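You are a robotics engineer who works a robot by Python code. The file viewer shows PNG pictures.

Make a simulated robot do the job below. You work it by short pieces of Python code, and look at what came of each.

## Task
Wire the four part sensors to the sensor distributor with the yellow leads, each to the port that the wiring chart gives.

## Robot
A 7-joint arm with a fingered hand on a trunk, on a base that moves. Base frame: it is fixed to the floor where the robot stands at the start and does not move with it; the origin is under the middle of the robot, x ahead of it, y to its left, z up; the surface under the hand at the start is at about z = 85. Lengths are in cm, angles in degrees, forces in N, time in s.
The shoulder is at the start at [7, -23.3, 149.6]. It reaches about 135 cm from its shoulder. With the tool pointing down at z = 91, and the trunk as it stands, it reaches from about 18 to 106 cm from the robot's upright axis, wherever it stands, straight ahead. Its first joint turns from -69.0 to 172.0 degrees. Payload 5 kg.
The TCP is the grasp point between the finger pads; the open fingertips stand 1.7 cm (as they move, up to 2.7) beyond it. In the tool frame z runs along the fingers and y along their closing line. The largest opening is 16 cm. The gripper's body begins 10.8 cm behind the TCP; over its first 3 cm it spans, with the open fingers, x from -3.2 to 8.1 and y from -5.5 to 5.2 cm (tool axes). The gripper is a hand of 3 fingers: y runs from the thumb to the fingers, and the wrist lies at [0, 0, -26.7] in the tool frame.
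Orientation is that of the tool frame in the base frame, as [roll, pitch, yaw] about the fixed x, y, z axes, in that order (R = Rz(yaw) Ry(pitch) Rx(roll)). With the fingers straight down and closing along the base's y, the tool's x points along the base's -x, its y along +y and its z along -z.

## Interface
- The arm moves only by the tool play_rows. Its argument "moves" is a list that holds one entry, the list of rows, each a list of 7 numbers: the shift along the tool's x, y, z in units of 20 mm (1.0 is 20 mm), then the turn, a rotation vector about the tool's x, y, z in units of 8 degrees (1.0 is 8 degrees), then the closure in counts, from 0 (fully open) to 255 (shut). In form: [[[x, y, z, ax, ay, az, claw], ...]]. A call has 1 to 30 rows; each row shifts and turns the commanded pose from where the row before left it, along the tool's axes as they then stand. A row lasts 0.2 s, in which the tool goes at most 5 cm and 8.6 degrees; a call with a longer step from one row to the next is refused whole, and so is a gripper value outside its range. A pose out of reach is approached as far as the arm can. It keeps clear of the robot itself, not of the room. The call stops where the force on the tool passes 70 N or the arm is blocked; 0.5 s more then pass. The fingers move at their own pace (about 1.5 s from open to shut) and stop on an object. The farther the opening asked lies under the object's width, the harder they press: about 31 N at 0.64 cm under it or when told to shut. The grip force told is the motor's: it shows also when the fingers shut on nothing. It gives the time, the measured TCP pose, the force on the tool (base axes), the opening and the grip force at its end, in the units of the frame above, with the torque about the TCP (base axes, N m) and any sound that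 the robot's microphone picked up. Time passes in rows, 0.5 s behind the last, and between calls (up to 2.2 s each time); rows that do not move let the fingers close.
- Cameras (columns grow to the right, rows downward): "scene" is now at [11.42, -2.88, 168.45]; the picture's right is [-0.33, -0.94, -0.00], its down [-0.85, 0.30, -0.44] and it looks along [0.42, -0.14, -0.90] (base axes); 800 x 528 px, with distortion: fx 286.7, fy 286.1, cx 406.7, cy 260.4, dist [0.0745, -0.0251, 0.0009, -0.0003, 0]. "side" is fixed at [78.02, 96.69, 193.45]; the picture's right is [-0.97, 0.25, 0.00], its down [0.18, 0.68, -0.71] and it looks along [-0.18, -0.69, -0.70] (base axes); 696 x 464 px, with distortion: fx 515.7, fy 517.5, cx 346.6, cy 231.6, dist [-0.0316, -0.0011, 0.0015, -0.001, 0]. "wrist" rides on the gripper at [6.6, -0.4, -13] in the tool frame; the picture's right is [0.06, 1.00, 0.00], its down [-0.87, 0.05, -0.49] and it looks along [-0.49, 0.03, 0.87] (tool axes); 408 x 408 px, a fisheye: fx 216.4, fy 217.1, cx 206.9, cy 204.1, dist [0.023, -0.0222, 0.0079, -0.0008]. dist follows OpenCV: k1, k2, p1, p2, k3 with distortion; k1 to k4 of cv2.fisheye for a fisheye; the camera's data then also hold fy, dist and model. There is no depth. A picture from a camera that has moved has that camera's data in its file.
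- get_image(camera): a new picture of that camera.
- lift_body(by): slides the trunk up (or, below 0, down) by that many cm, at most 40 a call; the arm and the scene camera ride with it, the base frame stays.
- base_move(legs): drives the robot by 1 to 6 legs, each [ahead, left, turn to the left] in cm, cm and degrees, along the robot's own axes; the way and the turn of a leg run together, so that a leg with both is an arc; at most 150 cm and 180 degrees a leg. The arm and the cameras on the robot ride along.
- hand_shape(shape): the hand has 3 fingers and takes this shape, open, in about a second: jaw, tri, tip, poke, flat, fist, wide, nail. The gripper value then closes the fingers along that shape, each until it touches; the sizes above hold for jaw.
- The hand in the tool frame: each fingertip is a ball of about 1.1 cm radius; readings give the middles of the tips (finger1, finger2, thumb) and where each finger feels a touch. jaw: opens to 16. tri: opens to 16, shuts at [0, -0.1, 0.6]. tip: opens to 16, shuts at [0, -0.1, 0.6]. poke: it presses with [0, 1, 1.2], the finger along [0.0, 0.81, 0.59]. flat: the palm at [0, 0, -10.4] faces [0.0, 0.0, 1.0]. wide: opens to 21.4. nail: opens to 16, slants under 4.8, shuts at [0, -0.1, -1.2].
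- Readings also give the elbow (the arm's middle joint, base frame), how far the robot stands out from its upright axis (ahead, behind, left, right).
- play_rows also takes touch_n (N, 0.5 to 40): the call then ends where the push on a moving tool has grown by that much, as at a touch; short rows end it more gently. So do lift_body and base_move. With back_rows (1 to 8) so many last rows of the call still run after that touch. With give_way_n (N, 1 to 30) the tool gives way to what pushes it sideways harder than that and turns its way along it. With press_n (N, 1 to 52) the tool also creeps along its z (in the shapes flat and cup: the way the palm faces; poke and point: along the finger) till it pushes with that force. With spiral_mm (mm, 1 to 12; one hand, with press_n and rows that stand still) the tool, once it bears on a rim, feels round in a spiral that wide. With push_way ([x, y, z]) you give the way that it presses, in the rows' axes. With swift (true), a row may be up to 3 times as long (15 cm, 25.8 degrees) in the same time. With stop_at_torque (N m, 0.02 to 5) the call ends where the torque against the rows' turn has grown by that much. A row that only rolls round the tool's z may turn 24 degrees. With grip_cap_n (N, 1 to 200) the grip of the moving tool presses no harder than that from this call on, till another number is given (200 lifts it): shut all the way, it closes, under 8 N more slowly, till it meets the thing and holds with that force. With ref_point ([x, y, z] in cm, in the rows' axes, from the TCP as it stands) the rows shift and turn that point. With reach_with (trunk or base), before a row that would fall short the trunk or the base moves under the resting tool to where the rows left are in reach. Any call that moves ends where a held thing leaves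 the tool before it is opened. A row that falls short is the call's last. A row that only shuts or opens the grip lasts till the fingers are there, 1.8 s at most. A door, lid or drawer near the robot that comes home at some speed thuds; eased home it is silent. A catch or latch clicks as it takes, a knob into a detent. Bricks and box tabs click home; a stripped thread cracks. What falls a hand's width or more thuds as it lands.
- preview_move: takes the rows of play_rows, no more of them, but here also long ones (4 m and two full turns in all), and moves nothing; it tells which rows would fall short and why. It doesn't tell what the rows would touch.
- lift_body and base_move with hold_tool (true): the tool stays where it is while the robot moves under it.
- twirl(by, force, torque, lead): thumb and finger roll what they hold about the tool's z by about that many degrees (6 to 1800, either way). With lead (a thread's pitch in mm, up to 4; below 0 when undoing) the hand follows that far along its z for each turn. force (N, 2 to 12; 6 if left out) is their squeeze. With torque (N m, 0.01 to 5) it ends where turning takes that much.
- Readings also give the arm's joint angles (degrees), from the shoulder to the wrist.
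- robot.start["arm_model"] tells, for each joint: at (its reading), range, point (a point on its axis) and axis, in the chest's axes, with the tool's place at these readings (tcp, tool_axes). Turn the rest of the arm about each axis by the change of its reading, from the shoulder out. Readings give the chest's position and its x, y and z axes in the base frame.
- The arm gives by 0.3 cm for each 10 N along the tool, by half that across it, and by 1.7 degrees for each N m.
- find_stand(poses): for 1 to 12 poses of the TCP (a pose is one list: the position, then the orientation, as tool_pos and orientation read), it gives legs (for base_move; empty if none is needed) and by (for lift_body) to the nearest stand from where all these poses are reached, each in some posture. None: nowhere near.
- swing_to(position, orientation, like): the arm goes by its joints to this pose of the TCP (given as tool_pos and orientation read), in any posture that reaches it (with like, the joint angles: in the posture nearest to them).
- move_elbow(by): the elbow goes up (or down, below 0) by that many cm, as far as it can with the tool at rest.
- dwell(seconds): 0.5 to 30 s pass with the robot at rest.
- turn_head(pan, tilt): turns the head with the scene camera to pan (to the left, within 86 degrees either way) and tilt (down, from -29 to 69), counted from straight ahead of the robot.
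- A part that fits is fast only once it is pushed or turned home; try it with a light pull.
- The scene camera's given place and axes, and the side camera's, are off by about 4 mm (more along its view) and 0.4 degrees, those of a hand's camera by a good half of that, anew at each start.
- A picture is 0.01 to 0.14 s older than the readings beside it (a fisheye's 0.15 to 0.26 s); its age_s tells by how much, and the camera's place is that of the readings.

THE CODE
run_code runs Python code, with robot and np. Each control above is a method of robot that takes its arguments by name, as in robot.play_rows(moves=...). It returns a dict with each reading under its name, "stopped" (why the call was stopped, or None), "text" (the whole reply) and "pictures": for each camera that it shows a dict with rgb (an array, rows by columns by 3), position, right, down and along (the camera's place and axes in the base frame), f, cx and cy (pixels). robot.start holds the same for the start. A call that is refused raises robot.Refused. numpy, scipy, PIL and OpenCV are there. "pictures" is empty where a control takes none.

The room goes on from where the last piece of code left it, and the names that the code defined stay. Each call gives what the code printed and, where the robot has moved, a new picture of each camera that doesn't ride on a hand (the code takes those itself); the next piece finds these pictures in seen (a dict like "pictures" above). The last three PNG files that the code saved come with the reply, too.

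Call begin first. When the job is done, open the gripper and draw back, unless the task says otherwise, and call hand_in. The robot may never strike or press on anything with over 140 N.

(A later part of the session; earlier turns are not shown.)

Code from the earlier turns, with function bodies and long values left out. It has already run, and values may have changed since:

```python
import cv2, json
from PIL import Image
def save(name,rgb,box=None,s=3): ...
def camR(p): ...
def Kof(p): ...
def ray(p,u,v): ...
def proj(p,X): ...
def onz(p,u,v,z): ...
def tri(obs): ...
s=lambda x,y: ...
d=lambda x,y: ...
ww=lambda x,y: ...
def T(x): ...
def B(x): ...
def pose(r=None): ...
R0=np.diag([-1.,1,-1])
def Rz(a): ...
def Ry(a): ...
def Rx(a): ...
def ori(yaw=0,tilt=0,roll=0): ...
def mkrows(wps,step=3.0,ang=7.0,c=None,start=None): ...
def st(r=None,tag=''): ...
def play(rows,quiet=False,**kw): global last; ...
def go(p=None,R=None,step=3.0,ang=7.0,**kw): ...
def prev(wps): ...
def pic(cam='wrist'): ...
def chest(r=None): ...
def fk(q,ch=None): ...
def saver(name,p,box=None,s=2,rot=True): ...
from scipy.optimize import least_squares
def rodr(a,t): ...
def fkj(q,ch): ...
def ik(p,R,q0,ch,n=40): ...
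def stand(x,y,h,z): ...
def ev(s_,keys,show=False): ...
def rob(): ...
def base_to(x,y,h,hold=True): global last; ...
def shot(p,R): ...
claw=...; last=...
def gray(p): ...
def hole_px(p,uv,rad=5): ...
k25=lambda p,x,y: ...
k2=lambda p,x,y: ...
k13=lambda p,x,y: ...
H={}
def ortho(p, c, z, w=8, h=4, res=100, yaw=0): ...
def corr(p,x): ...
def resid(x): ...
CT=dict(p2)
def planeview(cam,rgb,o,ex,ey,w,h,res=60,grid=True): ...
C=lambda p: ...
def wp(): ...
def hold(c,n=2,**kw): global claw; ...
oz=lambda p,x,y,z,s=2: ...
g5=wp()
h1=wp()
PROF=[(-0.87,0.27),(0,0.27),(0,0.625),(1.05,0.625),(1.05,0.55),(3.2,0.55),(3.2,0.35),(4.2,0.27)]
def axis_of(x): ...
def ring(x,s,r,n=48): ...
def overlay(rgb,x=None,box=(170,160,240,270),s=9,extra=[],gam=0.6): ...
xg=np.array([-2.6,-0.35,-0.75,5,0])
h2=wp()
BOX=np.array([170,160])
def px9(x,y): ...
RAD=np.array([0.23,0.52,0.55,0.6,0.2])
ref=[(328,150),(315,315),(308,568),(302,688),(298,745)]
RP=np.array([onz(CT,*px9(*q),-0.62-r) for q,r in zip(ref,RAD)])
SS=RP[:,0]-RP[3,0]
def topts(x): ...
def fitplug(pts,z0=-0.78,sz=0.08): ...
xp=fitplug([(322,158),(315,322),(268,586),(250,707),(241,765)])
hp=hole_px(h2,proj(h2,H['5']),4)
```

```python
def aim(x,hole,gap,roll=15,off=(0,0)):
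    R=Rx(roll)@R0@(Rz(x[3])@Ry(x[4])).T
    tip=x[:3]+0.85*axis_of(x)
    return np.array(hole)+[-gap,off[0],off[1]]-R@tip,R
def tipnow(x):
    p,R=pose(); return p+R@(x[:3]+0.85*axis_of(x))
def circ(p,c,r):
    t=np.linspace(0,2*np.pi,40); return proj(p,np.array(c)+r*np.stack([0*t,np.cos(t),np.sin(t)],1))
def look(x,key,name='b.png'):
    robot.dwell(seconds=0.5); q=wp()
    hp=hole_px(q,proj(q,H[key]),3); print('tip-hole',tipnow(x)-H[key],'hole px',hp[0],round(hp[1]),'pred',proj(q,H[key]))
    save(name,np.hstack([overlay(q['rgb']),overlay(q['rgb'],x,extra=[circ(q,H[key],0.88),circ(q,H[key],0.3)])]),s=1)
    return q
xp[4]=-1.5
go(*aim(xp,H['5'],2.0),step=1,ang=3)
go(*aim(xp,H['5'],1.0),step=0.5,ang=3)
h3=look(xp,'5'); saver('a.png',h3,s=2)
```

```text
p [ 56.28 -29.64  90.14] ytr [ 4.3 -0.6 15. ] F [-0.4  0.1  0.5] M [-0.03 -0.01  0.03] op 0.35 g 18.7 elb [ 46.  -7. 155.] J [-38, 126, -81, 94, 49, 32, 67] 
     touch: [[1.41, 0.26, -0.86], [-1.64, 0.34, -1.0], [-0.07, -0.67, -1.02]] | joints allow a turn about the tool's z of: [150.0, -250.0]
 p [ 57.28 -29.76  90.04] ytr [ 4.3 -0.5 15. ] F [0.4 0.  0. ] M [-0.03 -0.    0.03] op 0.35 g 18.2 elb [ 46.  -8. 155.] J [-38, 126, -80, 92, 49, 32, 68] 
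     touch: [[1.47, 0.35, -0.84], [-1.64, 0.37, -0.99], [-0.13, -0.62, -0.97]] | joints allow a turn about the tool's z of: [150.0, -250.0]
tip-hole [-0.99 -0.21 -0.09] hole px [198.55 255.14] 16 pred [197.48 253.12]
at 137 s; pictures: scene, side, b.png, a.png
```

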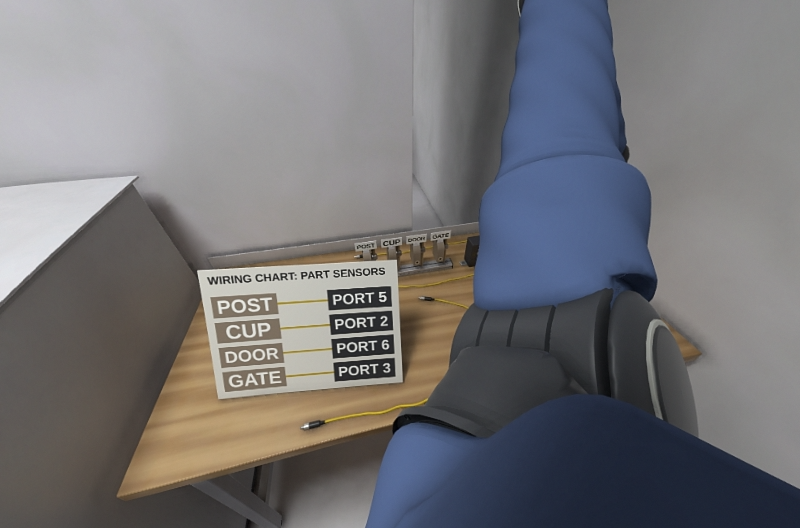

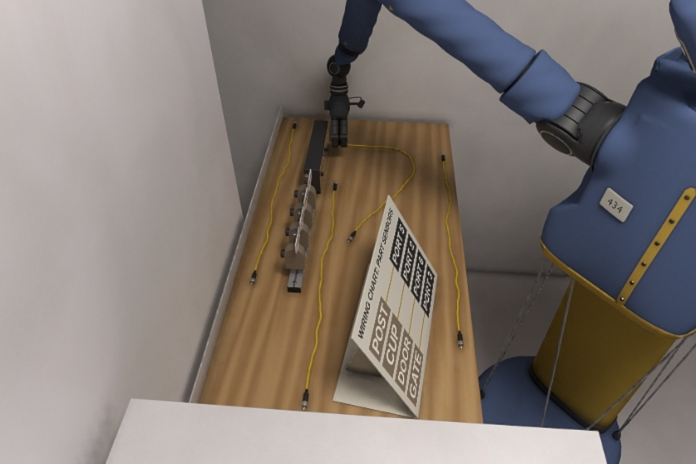

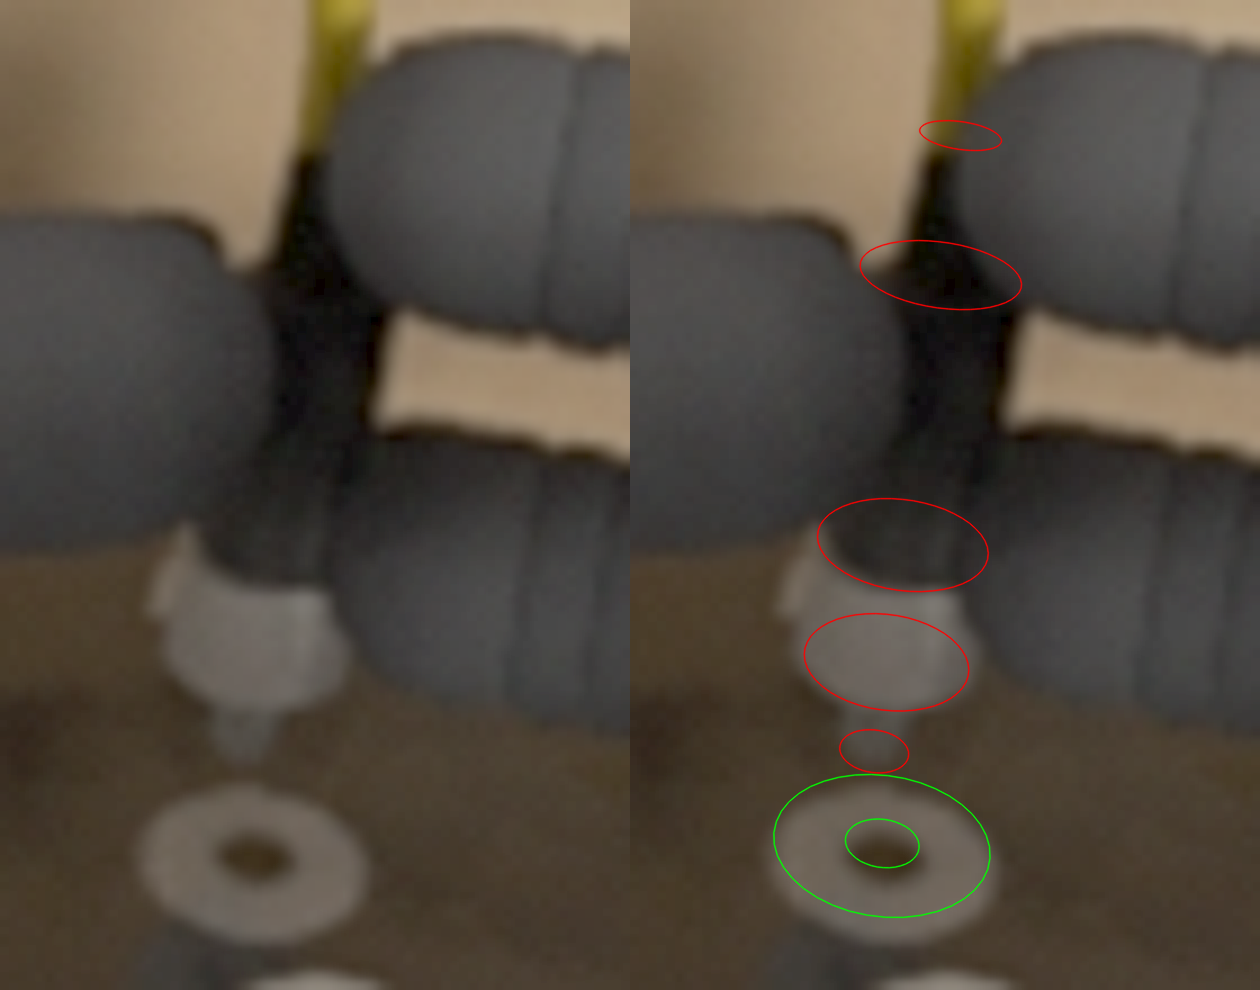

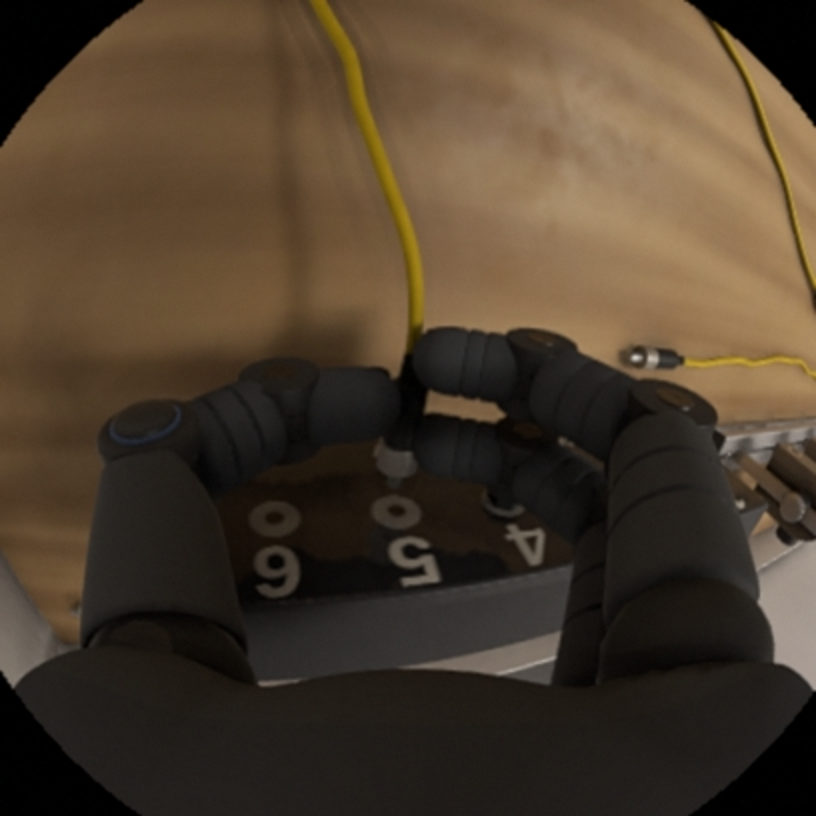

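```python
def lateral(x,key,q=None):
    q=q or wp(); p,R=pose()
    uv=proj(CT,R.T@(H[key]-p)); hp=hole_px(q,uv,4)
    d_=R@ray(CT,*hp[0]); o=p+R@CT['position']; X=o+d_*(H[key][0]-o[0])/d_[0]
    e=X-tipnow(x); print('hole px',hp[0],round(hp[1]),'seen hole',X,'hole-tip',e)
    return e
def rel(dv,step=0.3,**kw):
    p,R=pose(); return go(p+np.array(dv,float),R,step=step,**kw)
e=lateral(xp,'5',h3); rel([0.3,e[1],e[2]])
robot.dwell(seconds=0.5); e=lateral(xp,'5'); 
rel([0,e[1],e[2]],quiet=True)
rel([1.2,0,0],step=0.15,touch_n=3)
h4=look(xp,'5')
```

```text
hole px [198.55 255.14] 16 seen hole [ 61.47 -29.75  91.07] hole-tip [0.99 0.2  0.23]
 p [ 57.55 -29.28  90.33] ytr [ 4.2 -0.4 15. ] F [0.1 0.1 0.7] M [-0.    0.01 -0.01] op 0.35 g 18.1 elb [ 46.  -7. 156.] J [-38, 126, -80, 93, 49, 32, 68] 
     touch: [[1.41, 0.33, -0.81], [-1.59, 0.32, -0.99], [-0.08, -0.74, -1.02]] | joints allow a turn about the tool's z of: [150.0, -250.0]
hole px [194.74 250.04] 12 seen hole [ 61.47 -29.53  91.08] hole-tip [ 0.73 -0.05 -0.06]
 p [ 58.2  -29.47  90.28] ytr [ 4.1 -0.3 15. ] F [-0.1 -0.4  0.5] M [-0.01 -0.06 -0.04] op 0.34 g 18.3 elb [ 46.  -7. 155.] J [-38, 126, -79, 92, 49, 32, 69] STOP:stopped in row 6: the force on the tool changed by as much as was asked; the commanded pose now lies on the row's line, as far along as the tool got
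     touch: [[1.43, 0.3, -0.47], [-1.5, 0.38, -0.93], [-0.11, -0.67, -0.95]] | joints allow a turn about the tool's z of: [150.0, -250.0] | stopped in row 6: the force on the tool changed by as much as was asked; the commanded pose now lies on the row's line, as far along as the tool got
tip-hole [-0.08  0.08  0.16] hole px [202.13 244.77] 3 pred [194.78 241.66]
at 141 s; pictures: scene, side, b.png
```

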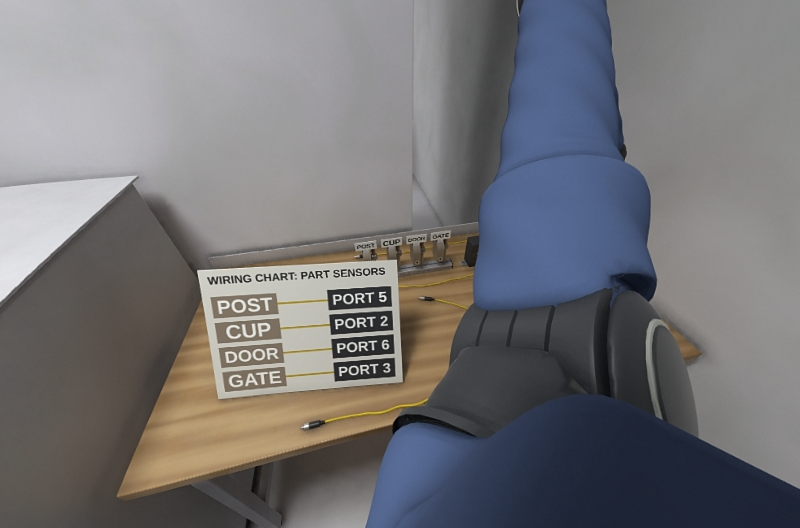

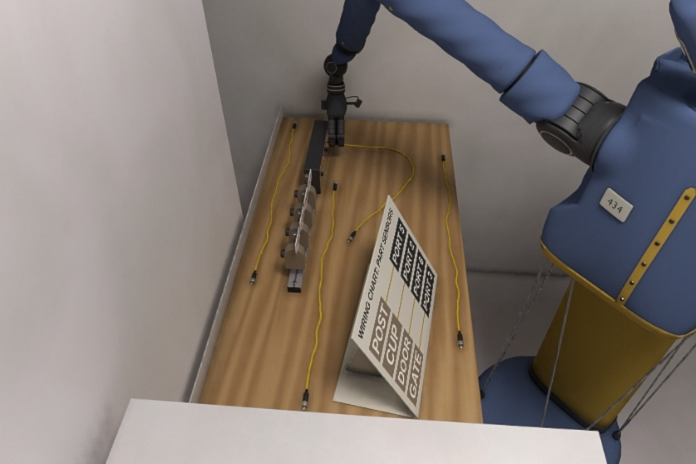

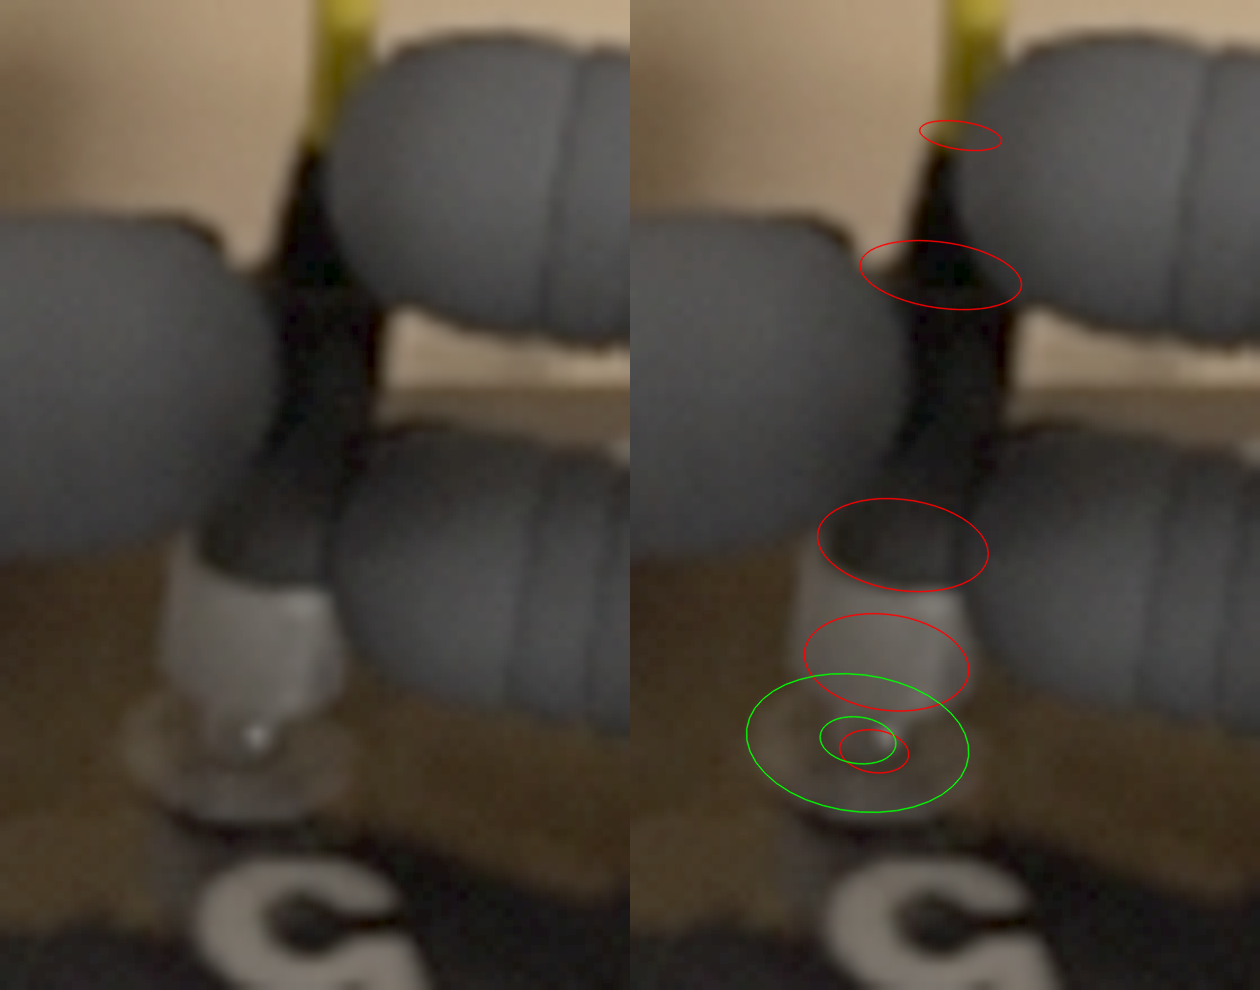

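```python
for i in range(3):
    rel([0.15,0,0],quiet=True); hold(255,3)
    print('   tip-hole',tipnow(xp)-H['5'])
    if T(last['wrist_force'])[0]<-7: break
h5=look(xp,'5')
```

```text
p [ 58.23 -29.49  90.24] ytr [ 4.1 -0.3 15. ] F [-4.   1.   1.7] M [-0.03 -0.09  0.01] op 0.34 g 18.0 elb [ 46.  -8. 155.] J [-38, 126, -79, 92, 49, 32, 69] 
     mean force: [-3.4, 1.92, 2.09] | touch: [[1.41, 0.36, -0.5], [-1.62, 0.45, -0.94], [-0.05, -0.73, -0.92]] | joints allow a turn about the tool's z of: [150.0, -250.0]
   tip-hole [-0.05  0.06  0.12]
 p [ 58.23 -29.55  90.23] ytr [ 4.2 -0.4 15. ] F [-4.4  1.8  0.6] M [-0.01 -0.08  0.02] op 0.33 g 18.2 elb [ 46.  -7. 155.] J [-38, 126, -79, 91, 49, 33, 69] 
     mean force: [-4.67, 2.54, 1.17] | touch: [[1.41, 0.31, -0.47], [-1.61, 0.4, -1.0], [-0.09, -0.78, -0.93]] | joints allow a turn about the tool's z of: [150.0, -250.0]
   tip-hole [-0.05 -0.    0.11]
 p [ 58.41 -29.47  90.17] ytr [ 4.3 -0.4 15.1] F [-7.9  0.1  1.8] M [-0.02 -0.16 -0.01] op 0.33 g 18.2 elb [ 46.  -7. 155.] J [-38, 126, -79, 91, 49, 33, 69] 
     mean force: [-6.63, 3.25, 2.13] | touch: [[1.37, 0.3, -0.45], [-1.52, 0.41, -1.01], [-0.09, -0.66, -0.95]] | joints allow a turn about the tool's z of: [150.0, -250.0]
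   tip-hole [0.14 0.08 0.05]
tip-hole [0.14 0.08 0.05] hole px [195.21 242.06] 3 pred [196.58 240.79]
at 145 s; pictures: scene, side, b.png
```

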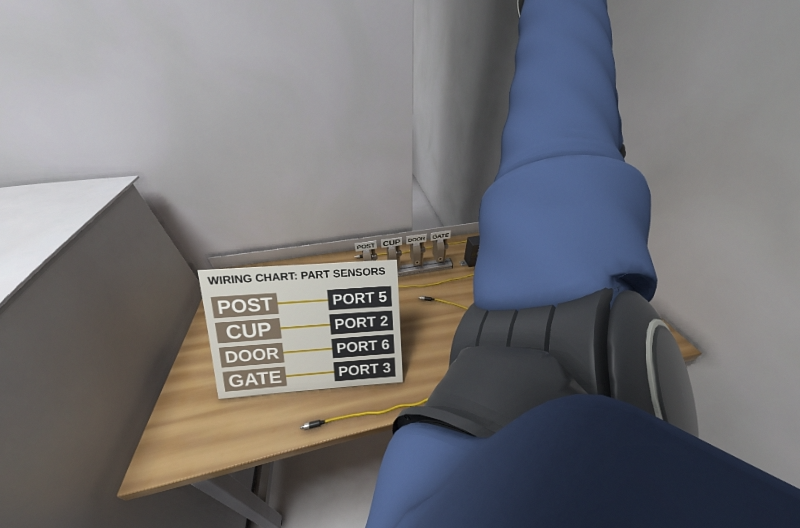

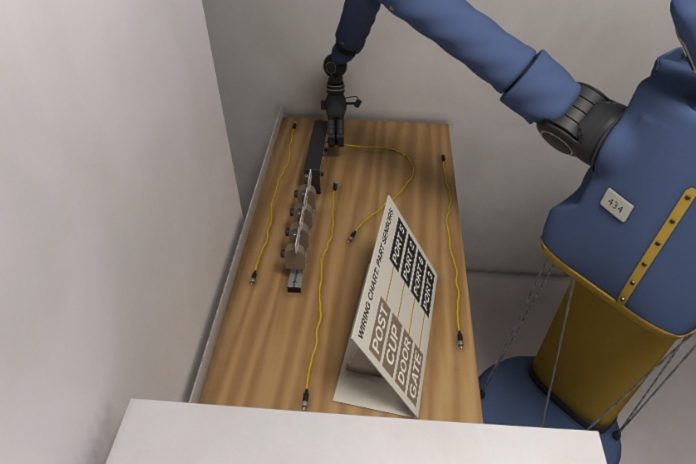

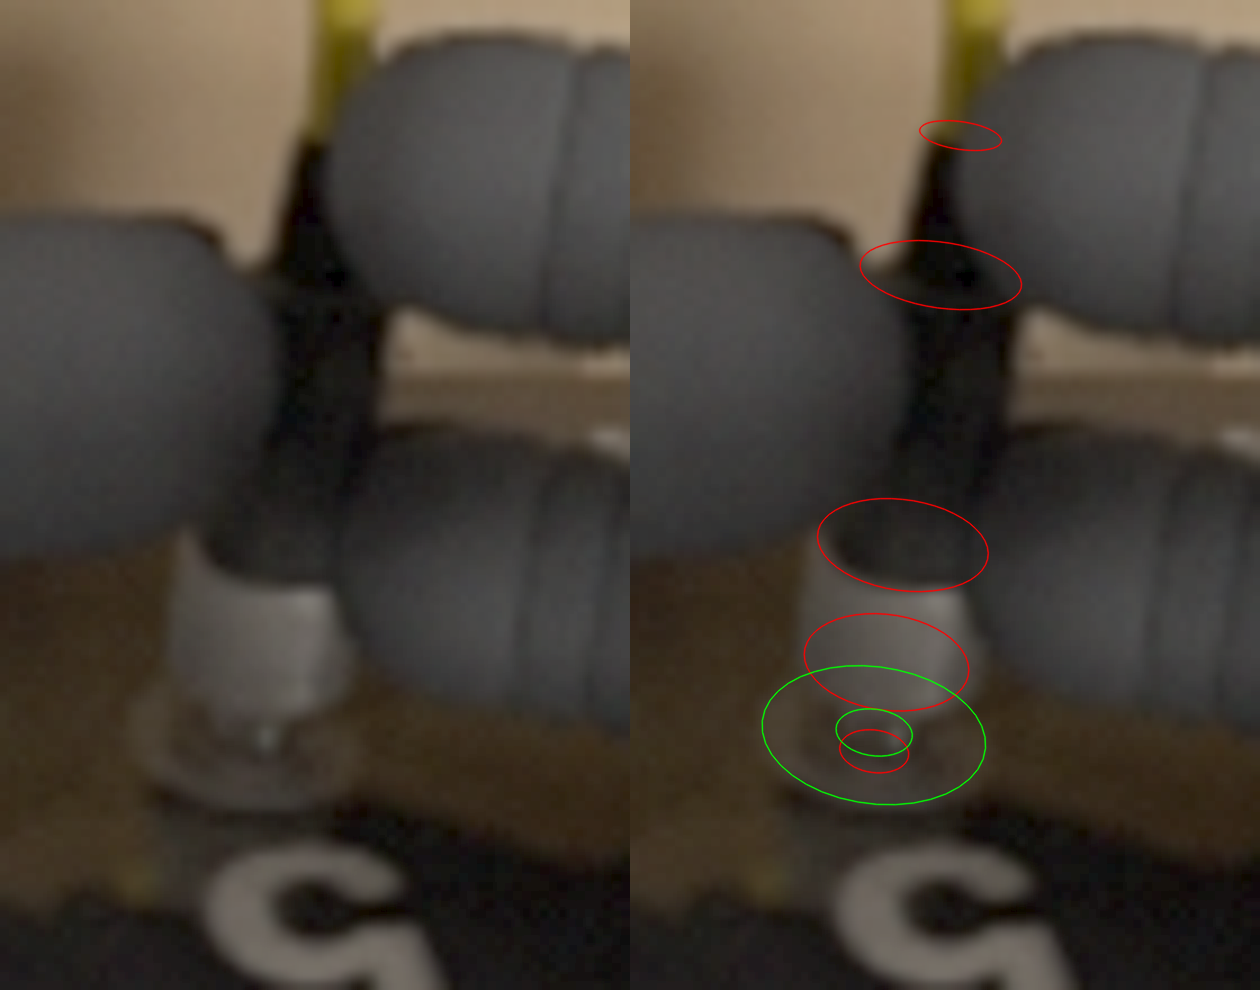

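```python
import re
def meanF():
    m=re.search(r'mean force: \[(.*?)\]',last['text'])
    return T([float(v) for v in m.group(1).split(',')]) if m else T(last['wrist_force'])
def touch():
    return last.get('touch')
def snd():
    known=('t:','tool_pos','orientation','wrist_force','moment','opening','gripper_force','shape','fingertips','joint angles','elbow','trunk travel','robot x','stands out','chest','head pan','mean force','touch','joints allow')
    return [l for l in last['text'].split('\n') if not l.startswith(known)]
def nudge(dv,n=3,**kw):
    p,R=pose(); rows=mkrows([(p+np.array(dv,float),R)],step=0.3)+[[0,0,0,0,0,0,claw]]*n
    play(rows,quiet=True,**kw); return meanF()
def feed(x,key,n=8,fmax=12,k=0.025,stepx=0.1):
    F=meanF()
    for i in range(n):
        dx=float(np.clip((fmax+F[0])*0.03,-0.1,stepx))
        F=nudge([dx,np.clip(k*F[1],-.1,.1),np.clip(k*F[2],-.1,.1)])
        print(i,'F',F,'tip-hole',tipnow(x)-H[key],'op',last['opening'],'tz',[t[2] if t else None for t in (touch() or [])],snd())
        if last['stopped']: break
feed(xp,'5',8,fmax=11)
h6=look(xp,'5')
```

```text
0 F [-8.37  0.21  0.44] tip-hole [0.04 0.11 0.17] op 0.31 tz [-0.44, -1.05, -0.9] []
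1 F [-8.88  0.19  0.2 ] tip-hole [0.07 0.1  0.15] op 0.31 tz [-0.54, -0.96, -0.86] []
2 F [-11.51   0.52   0.75] tip-hole [0.25 0.11 0.18] op 0.31 tz [-0.55, -0.97, -0.87] []
3 F [-11.6    0.61   0.86] tip-hole [0.25 0.11 0.19] op 0.31 tz [-0.59, -0.97, -0.84] []
4 F [-11.3    0.35   0.85] tip-hole [0.26 0.12 0.19] op 0.31 tz [-0.49, -1.02, -0.79] []
5 F [-10.01  -1.24   1.16] tip-hole [0.27 0.15 0.18] op 0.31 tz [-0.49, -0.91, -0.76] []
6 F [-9.97 -0.88  0.82] tip-hole [0.27 0.14 0.19] op 0.31 tz [-0.53, -0.92, -0.81] []
7 F [-11.     0.02   0.08] tip-hole [0.3  0.11 0.23] op 0.29 tz [-0.46, -0.98, -0.8] []
tip-hole [0.3  0.11 0.23] hole px [195.85 240.2 ] 5 pred [195.96 237.13]
at 153 s; pictures: scene, side, b.png
```

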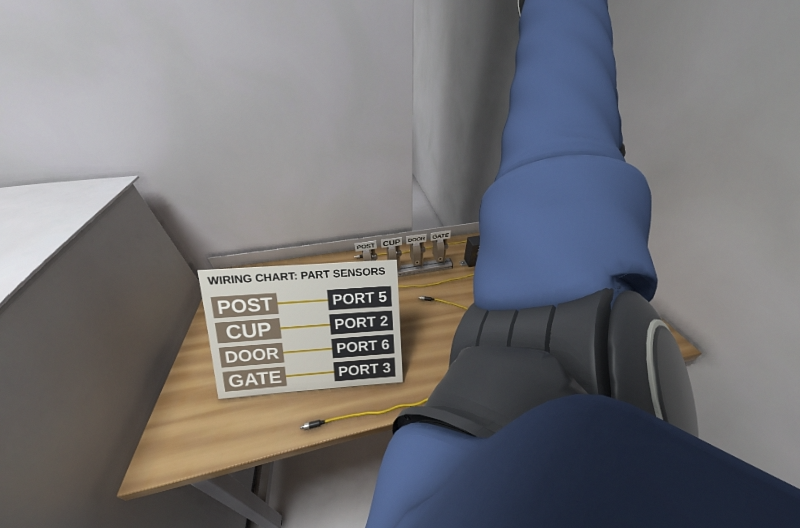

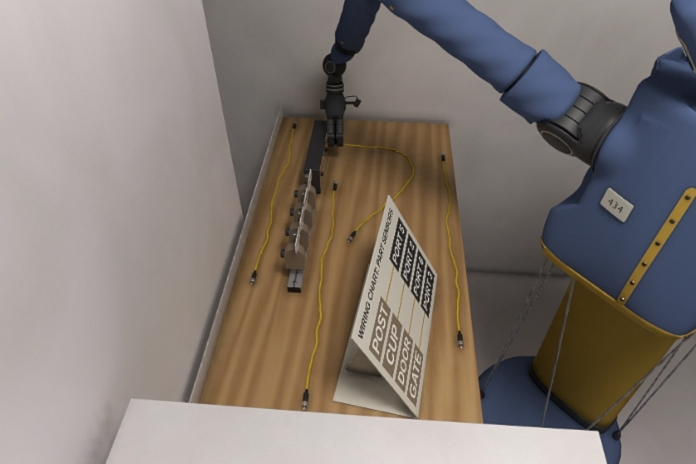

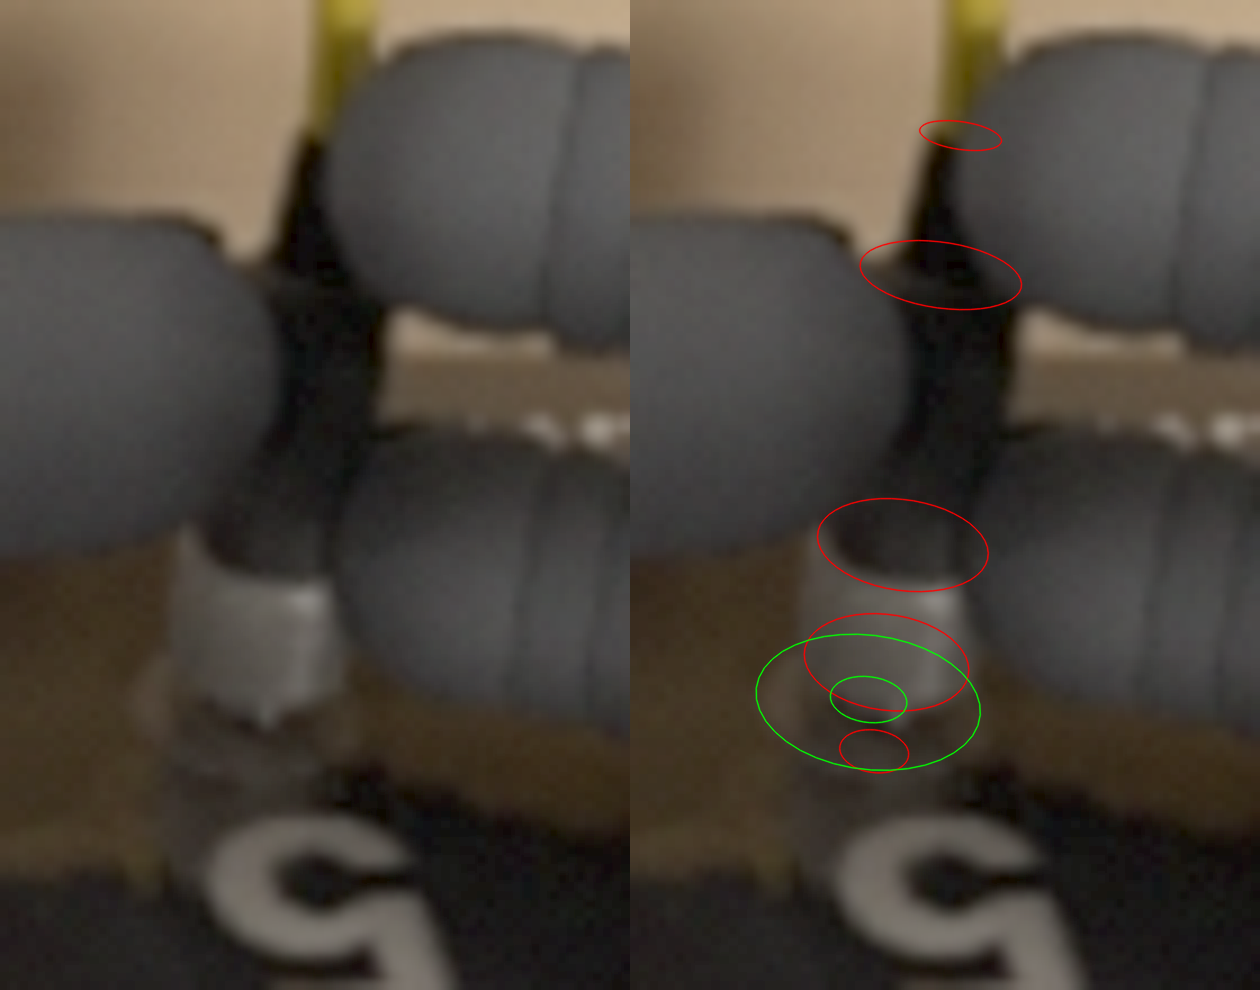

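```python
def pivot(c,dR,n=3,**kw):
    p,R=pose(); c=np.array(c)
    rows=mkrows([(c+dR@(p-c),dR@R)],step=0.3,ang=1.0)+[[0,0,0,0,0,0,claw]]*n
    play(rows,quiet=True,**kw); return meanF()
print(pivot(tipnow(xp)-[0.3,0,0],Ry(4)),tipnow(xp)-H['5'])
feed(xp,'5',6,fmax=14)
h7=look(xp,'5')
```

```text
[-9.88  0.03  0.55] [0.19 0.07 0.24]
0 F [-11.32  -0.29   1.09] tip-hole [0.19 0.08 0.23] op 0.29 tz [-0.5, -0.98, -0.79] []
1 F [-8.86 -0.35  0.72] tip-hole [ 0.5  -0.01  0.24] op 0.29 tz [-0.46, -1.02, -0.75] []
2 F [-8.86 -0.9   0.74] tip-hole [0.65 0.1  0.34] op 0.29 tz [-0.56, -1.0, -0.84] ['heard: snap']
3 F [-9.17  0.66  0.74] tip-hole [0.71 0.04 0.35] op 0.29 tz [-0.49, -0.86, -0.75] []
4 F [-10.76   0.08   0.94] tip-hole [0.72 0.04 0.35] op 0.29 tz [-0.44, -0.9, -0.82] []
5 F [-14.03  -1.4    1.32] tip-hole [0.74 0.04 0.34] op 0.29 tz [-0.46, -0.91, -0.79] []
tip-hole [0.74 0.04 0.34] hole px [193.24 233.69] 4 pred [195.81 230.69]
at 160 s; pictures: scene, side, b.png
```

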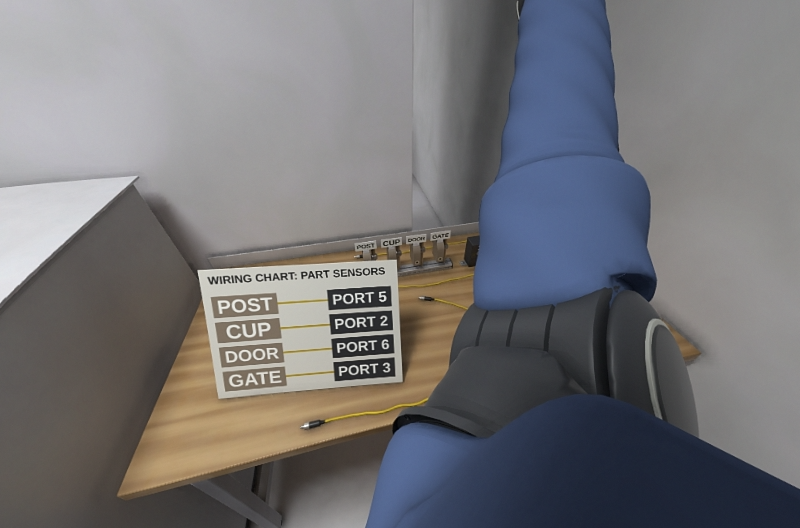

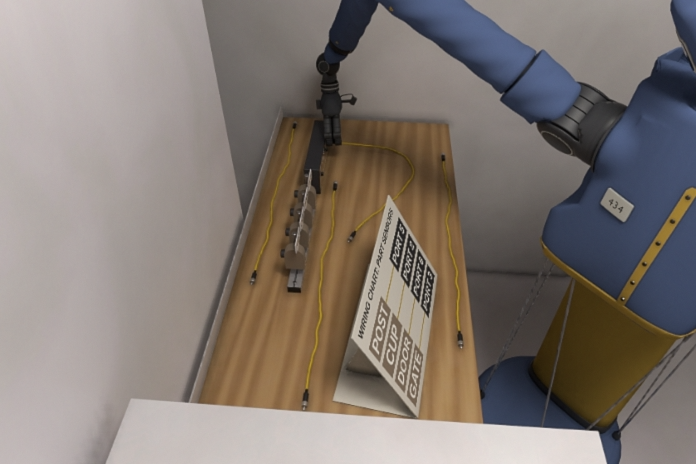

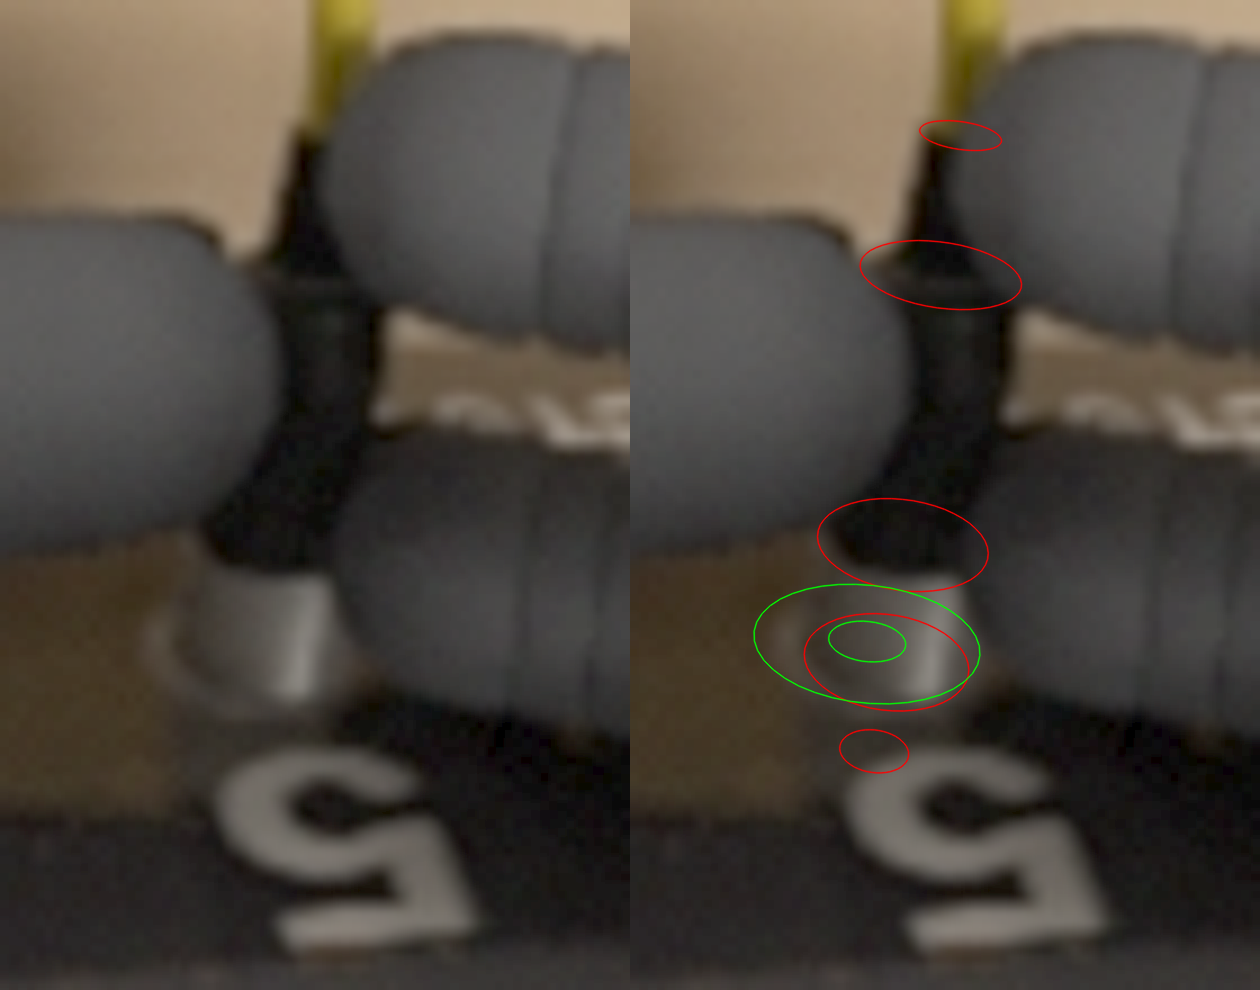

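```python
def pulltest(x,key,target=3.0):
    F=meanF()
    for i in range(10):
        dx=-float(np.clip((target+0.7-F[0])*0.02,0.02,0.15))
        F=nudge([dx,np.clip(0.02*F[1],-.1,.1),np.clip(0.02*F[2],-.1,.1)])
        print(i,'F',F,'tip-hole',tipnow(x)-H[key],snd())
        if F[0]>target-0.3: break
    return F
pulltest(xp,'5')
h8=look(xp,'5')
```

```text
0 F [-11.93  -1.16   0.92] tip-hole [0.74 0.05 0.36] []
1 F [-6.51 -1.97 -1.19] tip-hole [0.68 0.11 0.45] []
2 F [-3.12 -1.23 -0.76] tip-hole [0.66 0.1  0.44] []
3 F [-2.09  1.34 -0.6 ] tip-hole [0.66 0.07 0.45] []
4 F [ 3.02 -0.33 -0.95] tip-hole [0.64 0.1  0.46] []
tip-hole [0.64 0.1  0.46] hole px [187.44 233.75] 3 pred [195.77 230.43]
at 165 s; pictures: scene, side, b.png
```

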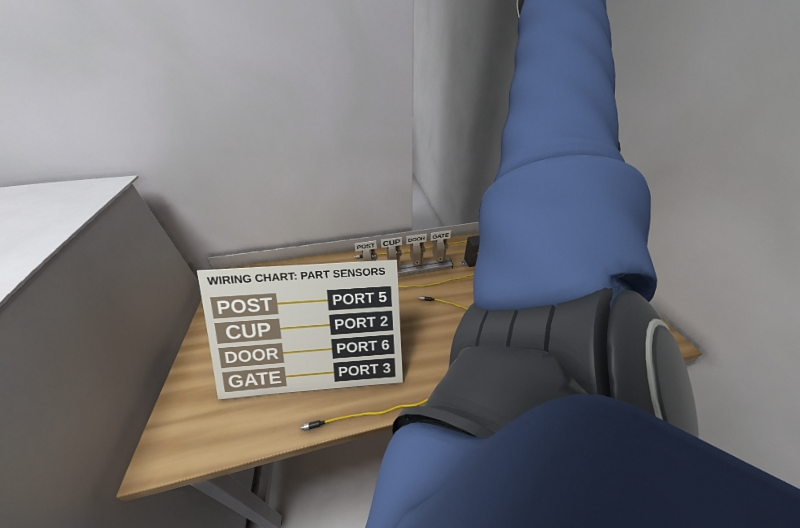

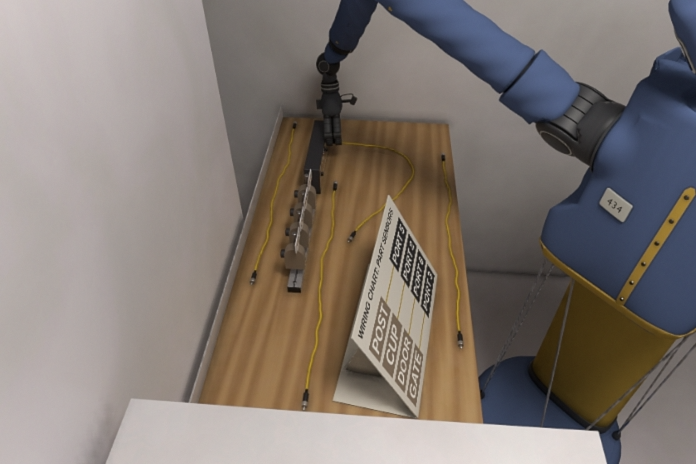

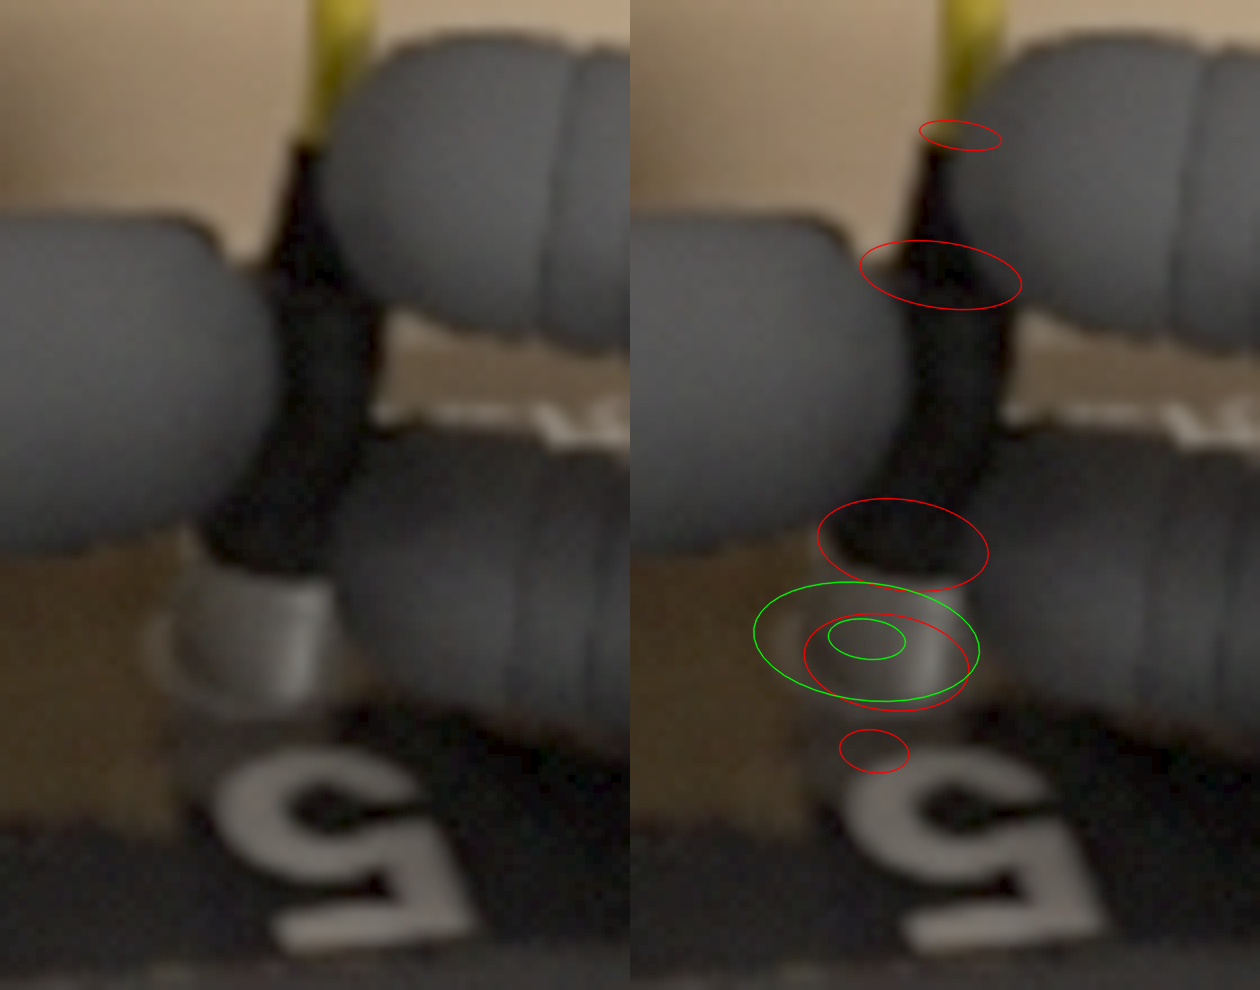

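```python
def release():
    global claw
    print('relax',nudge([0.1,0,0]))
    hold(216,3); 
    p,R=pose(); go(p+[-0.3,0,0],R,quiet=True); p,R=pose(); go(p-R[:,2]*4+[-1,0,0],R,step=0.8)
release()
go([56,-30,100],ori(0,0))
hold(120,2,quiet=True)
go([61.5,-28,99],ori(0,-15))
robot.dwell(seconds=0.5); h9=wp()
save('b.png',planeview(h9,h9['rgb'],H['5'],[0,1,0],[1,0,0],12,10,80),s=1); saver('a.png',h9,s=2)
```

```text
relax [ 2.44 -0.86 -1.61]
 p [ 58.97 -29.53  90.68] ytr [ 4.1 -4.1 15.2] F [0.2 0.8 0.4] M [0.   0.   0.01] op 2.4 g 0.1 elb [ 46.  -7. 155.] J [-38, 126, -78, 89, 48, 38, 71] 
     mean force: [0.28, -0.51, -0.39] | joints allow a turn about the tool's z of: [160.0, -250.0]
 p [ 57.82 -30.5   94.57] ytr [ 4.1 -4.1 15.2] F [-0.3  0.1  0.3] M [-0.   -0.02 -0.02] op 2.39 g 0.0 elb [ 45.  -7. 157.] J [-36, 128, -82, 90, 50, 40, 72] 
     joints allow a turn about the tool's z of: [160.0, -250.0]
 p [ 55.94 -30.15 100.24] ytr [ 0.1 -0.4  0.1] F [0.4 0.4 0.3] M [-0.03  0.01 -0.02] op 2.39 g 0.1 elb [ 46.   5. 162.] J [-42, 141, -85, 104, 44, 26, 70] 
     joints allow a turn about the tool's z of: [130.0, -250.0]
 p [ 61.54 -28.16  98.89] ytr [ -0.1 -14.9   0. ] F [-0.9  0.1  0.1] M [-0.02  0.   -0.02] op 8.41 g 0.0 elb [ 49.   5. 158.] J [-48, 139, -76, 90, 42, 44, 80] 
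     joints allow a turn about the tool's z of: [150.0, -260.0]
at 175 s; pictures: scene, side, b.png, a.png
```

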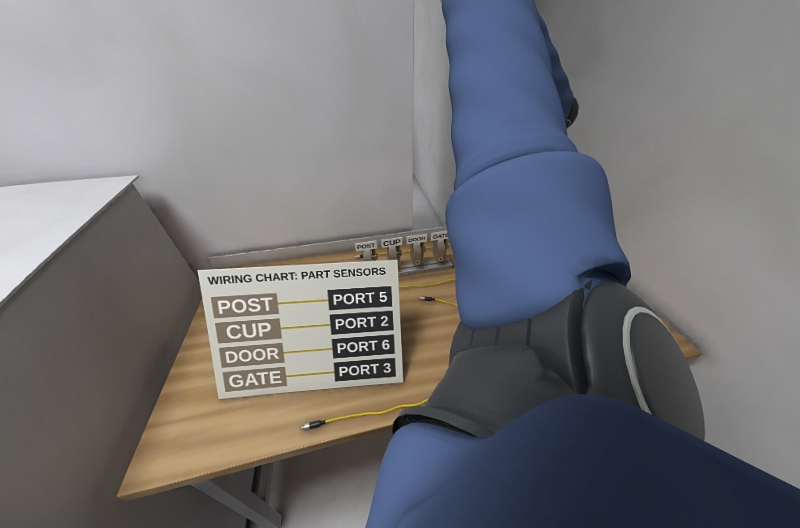

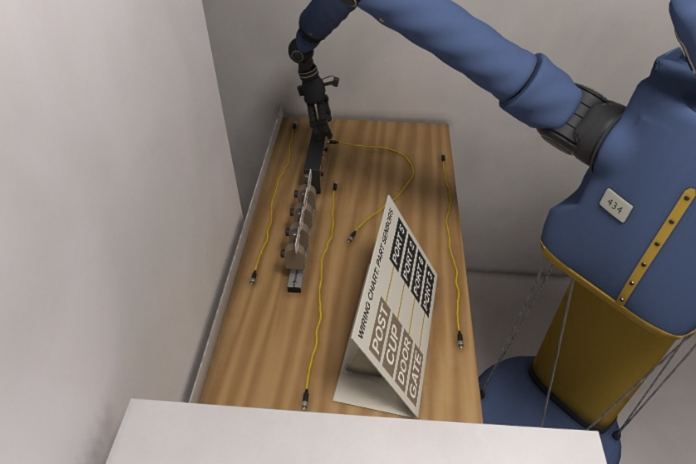

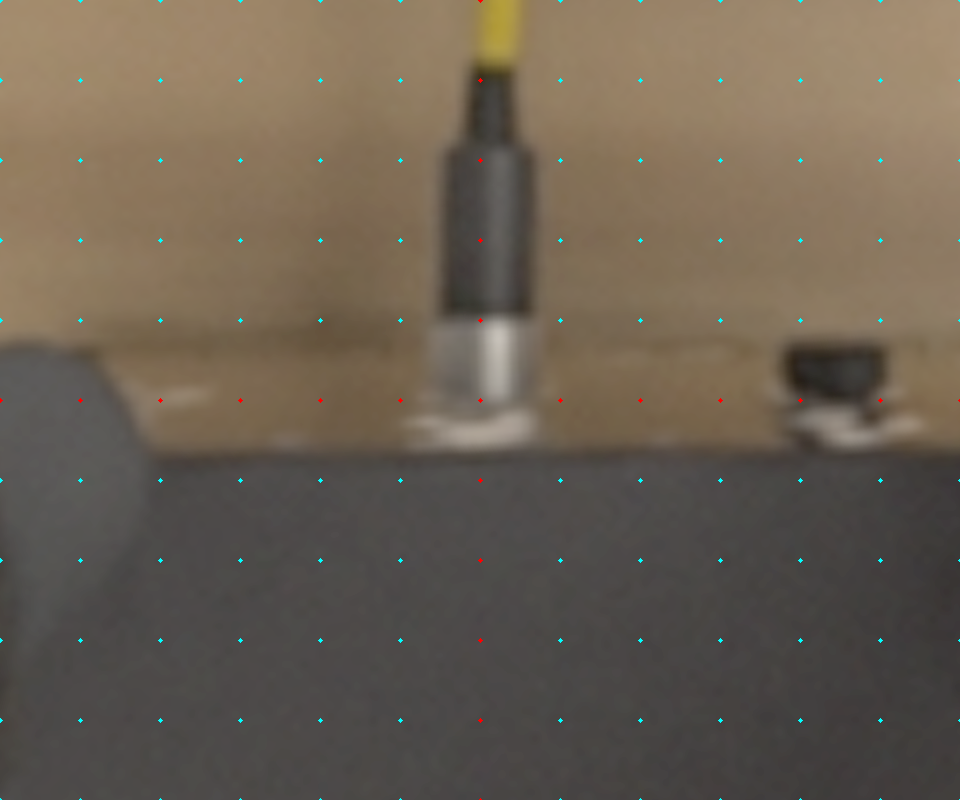

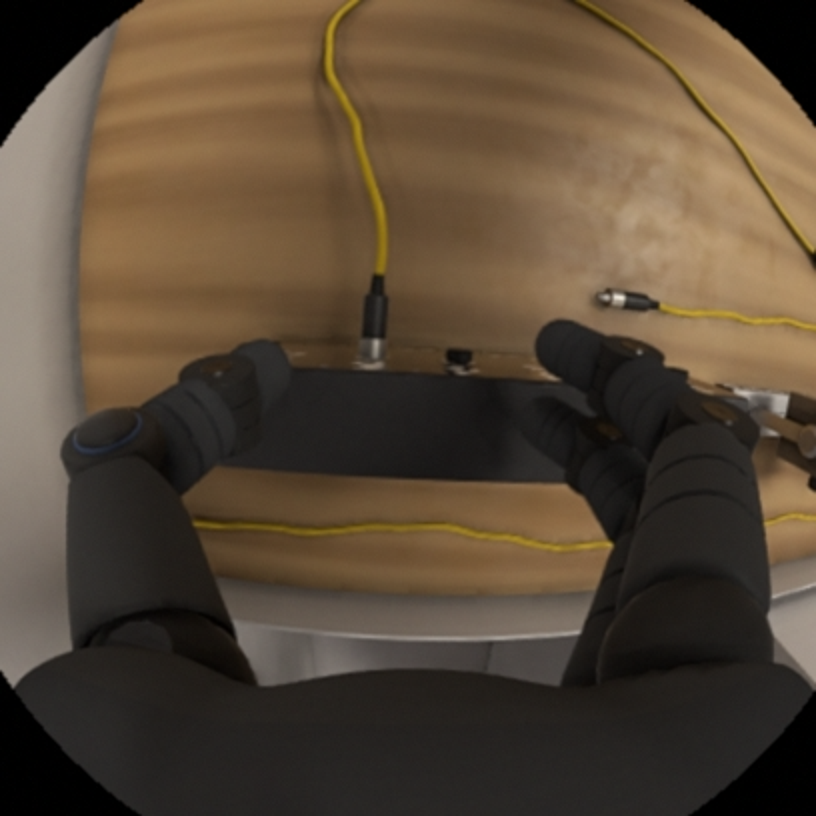

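```python
def topview(q,c,yaw,w=10,h=10,res=80,z=85.6):
    f=Rz(yaw)@[1,0,0]; l=Rz(yaw)@[0,1,0]
    # picture: right = l, down = forward (same sense as the wrist picture)
    return planeview(q,q['rgb'],[c[0],c[1],z],l,f,w,h,res)
def fromtop(c,yaw,x,y,w=10,h=10,res=80):
    f=Rz(yaw)@[1,0,0]; l=Rz(yaw)@[0,1,0]
    return np.array([c[0],c[1],85.6])+l*(x/res-w/2)+f*(y/res-h/2)
def hover(c,yaw,z=92.5,back=2.0,name='b.png'):
    global HV
    f=Rz(yaw)@[1,0,0]
    go(np.array([c[0],c[1],z])-back*f,ori(yaw,0),step=2.5,ang=6)
    robot.dwell(seconds=0.5); q=wp(); HV=(q,c,yaw)
    save(name,topview(q,c,yaw),s=1); return q
sd=pic('side')
a_,b_=onz(sd,354,232,85.6),onz(sd,348,244,85.6); print(a_,b_)
go([52,-15,102],ori(20,0))
hold(205,2,quiet=True)
q=hover([48.5,7.5],60); saver('a.png',q,s=2)
```

```text
[48.85  7.94 85.6 ] [50.29 12.98 85.6 ]
 p [ 51.75 -14.95 102.01] ytr [20.2  0.1 -0. ] F [ 0.4 -0.5  0.1] M [ 0.02 -0.03  0.  ] op 8.4 g 0.0 elb [ 31.  -1. 176.] J [-14, 147, -69, 122, 3, 23, 40] 
     joints allow a turn about the tool's z of: [140.0, -210.0]
 p [47.65  5.79 92.37] ytr [60.  -0.   0.1] F [-0.2  0.3  0. ] M [-0.01  0.03  0.04] op 3.22 g 0.1 elb [ 36. -11. 167.] J [-11, 132, -39, 134, -27, 4, 16] 
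     joints allow a turn about the tool's z of: [160.0, -190.0]
at 182 s; pictures: scene, side, b.png, a.png
```

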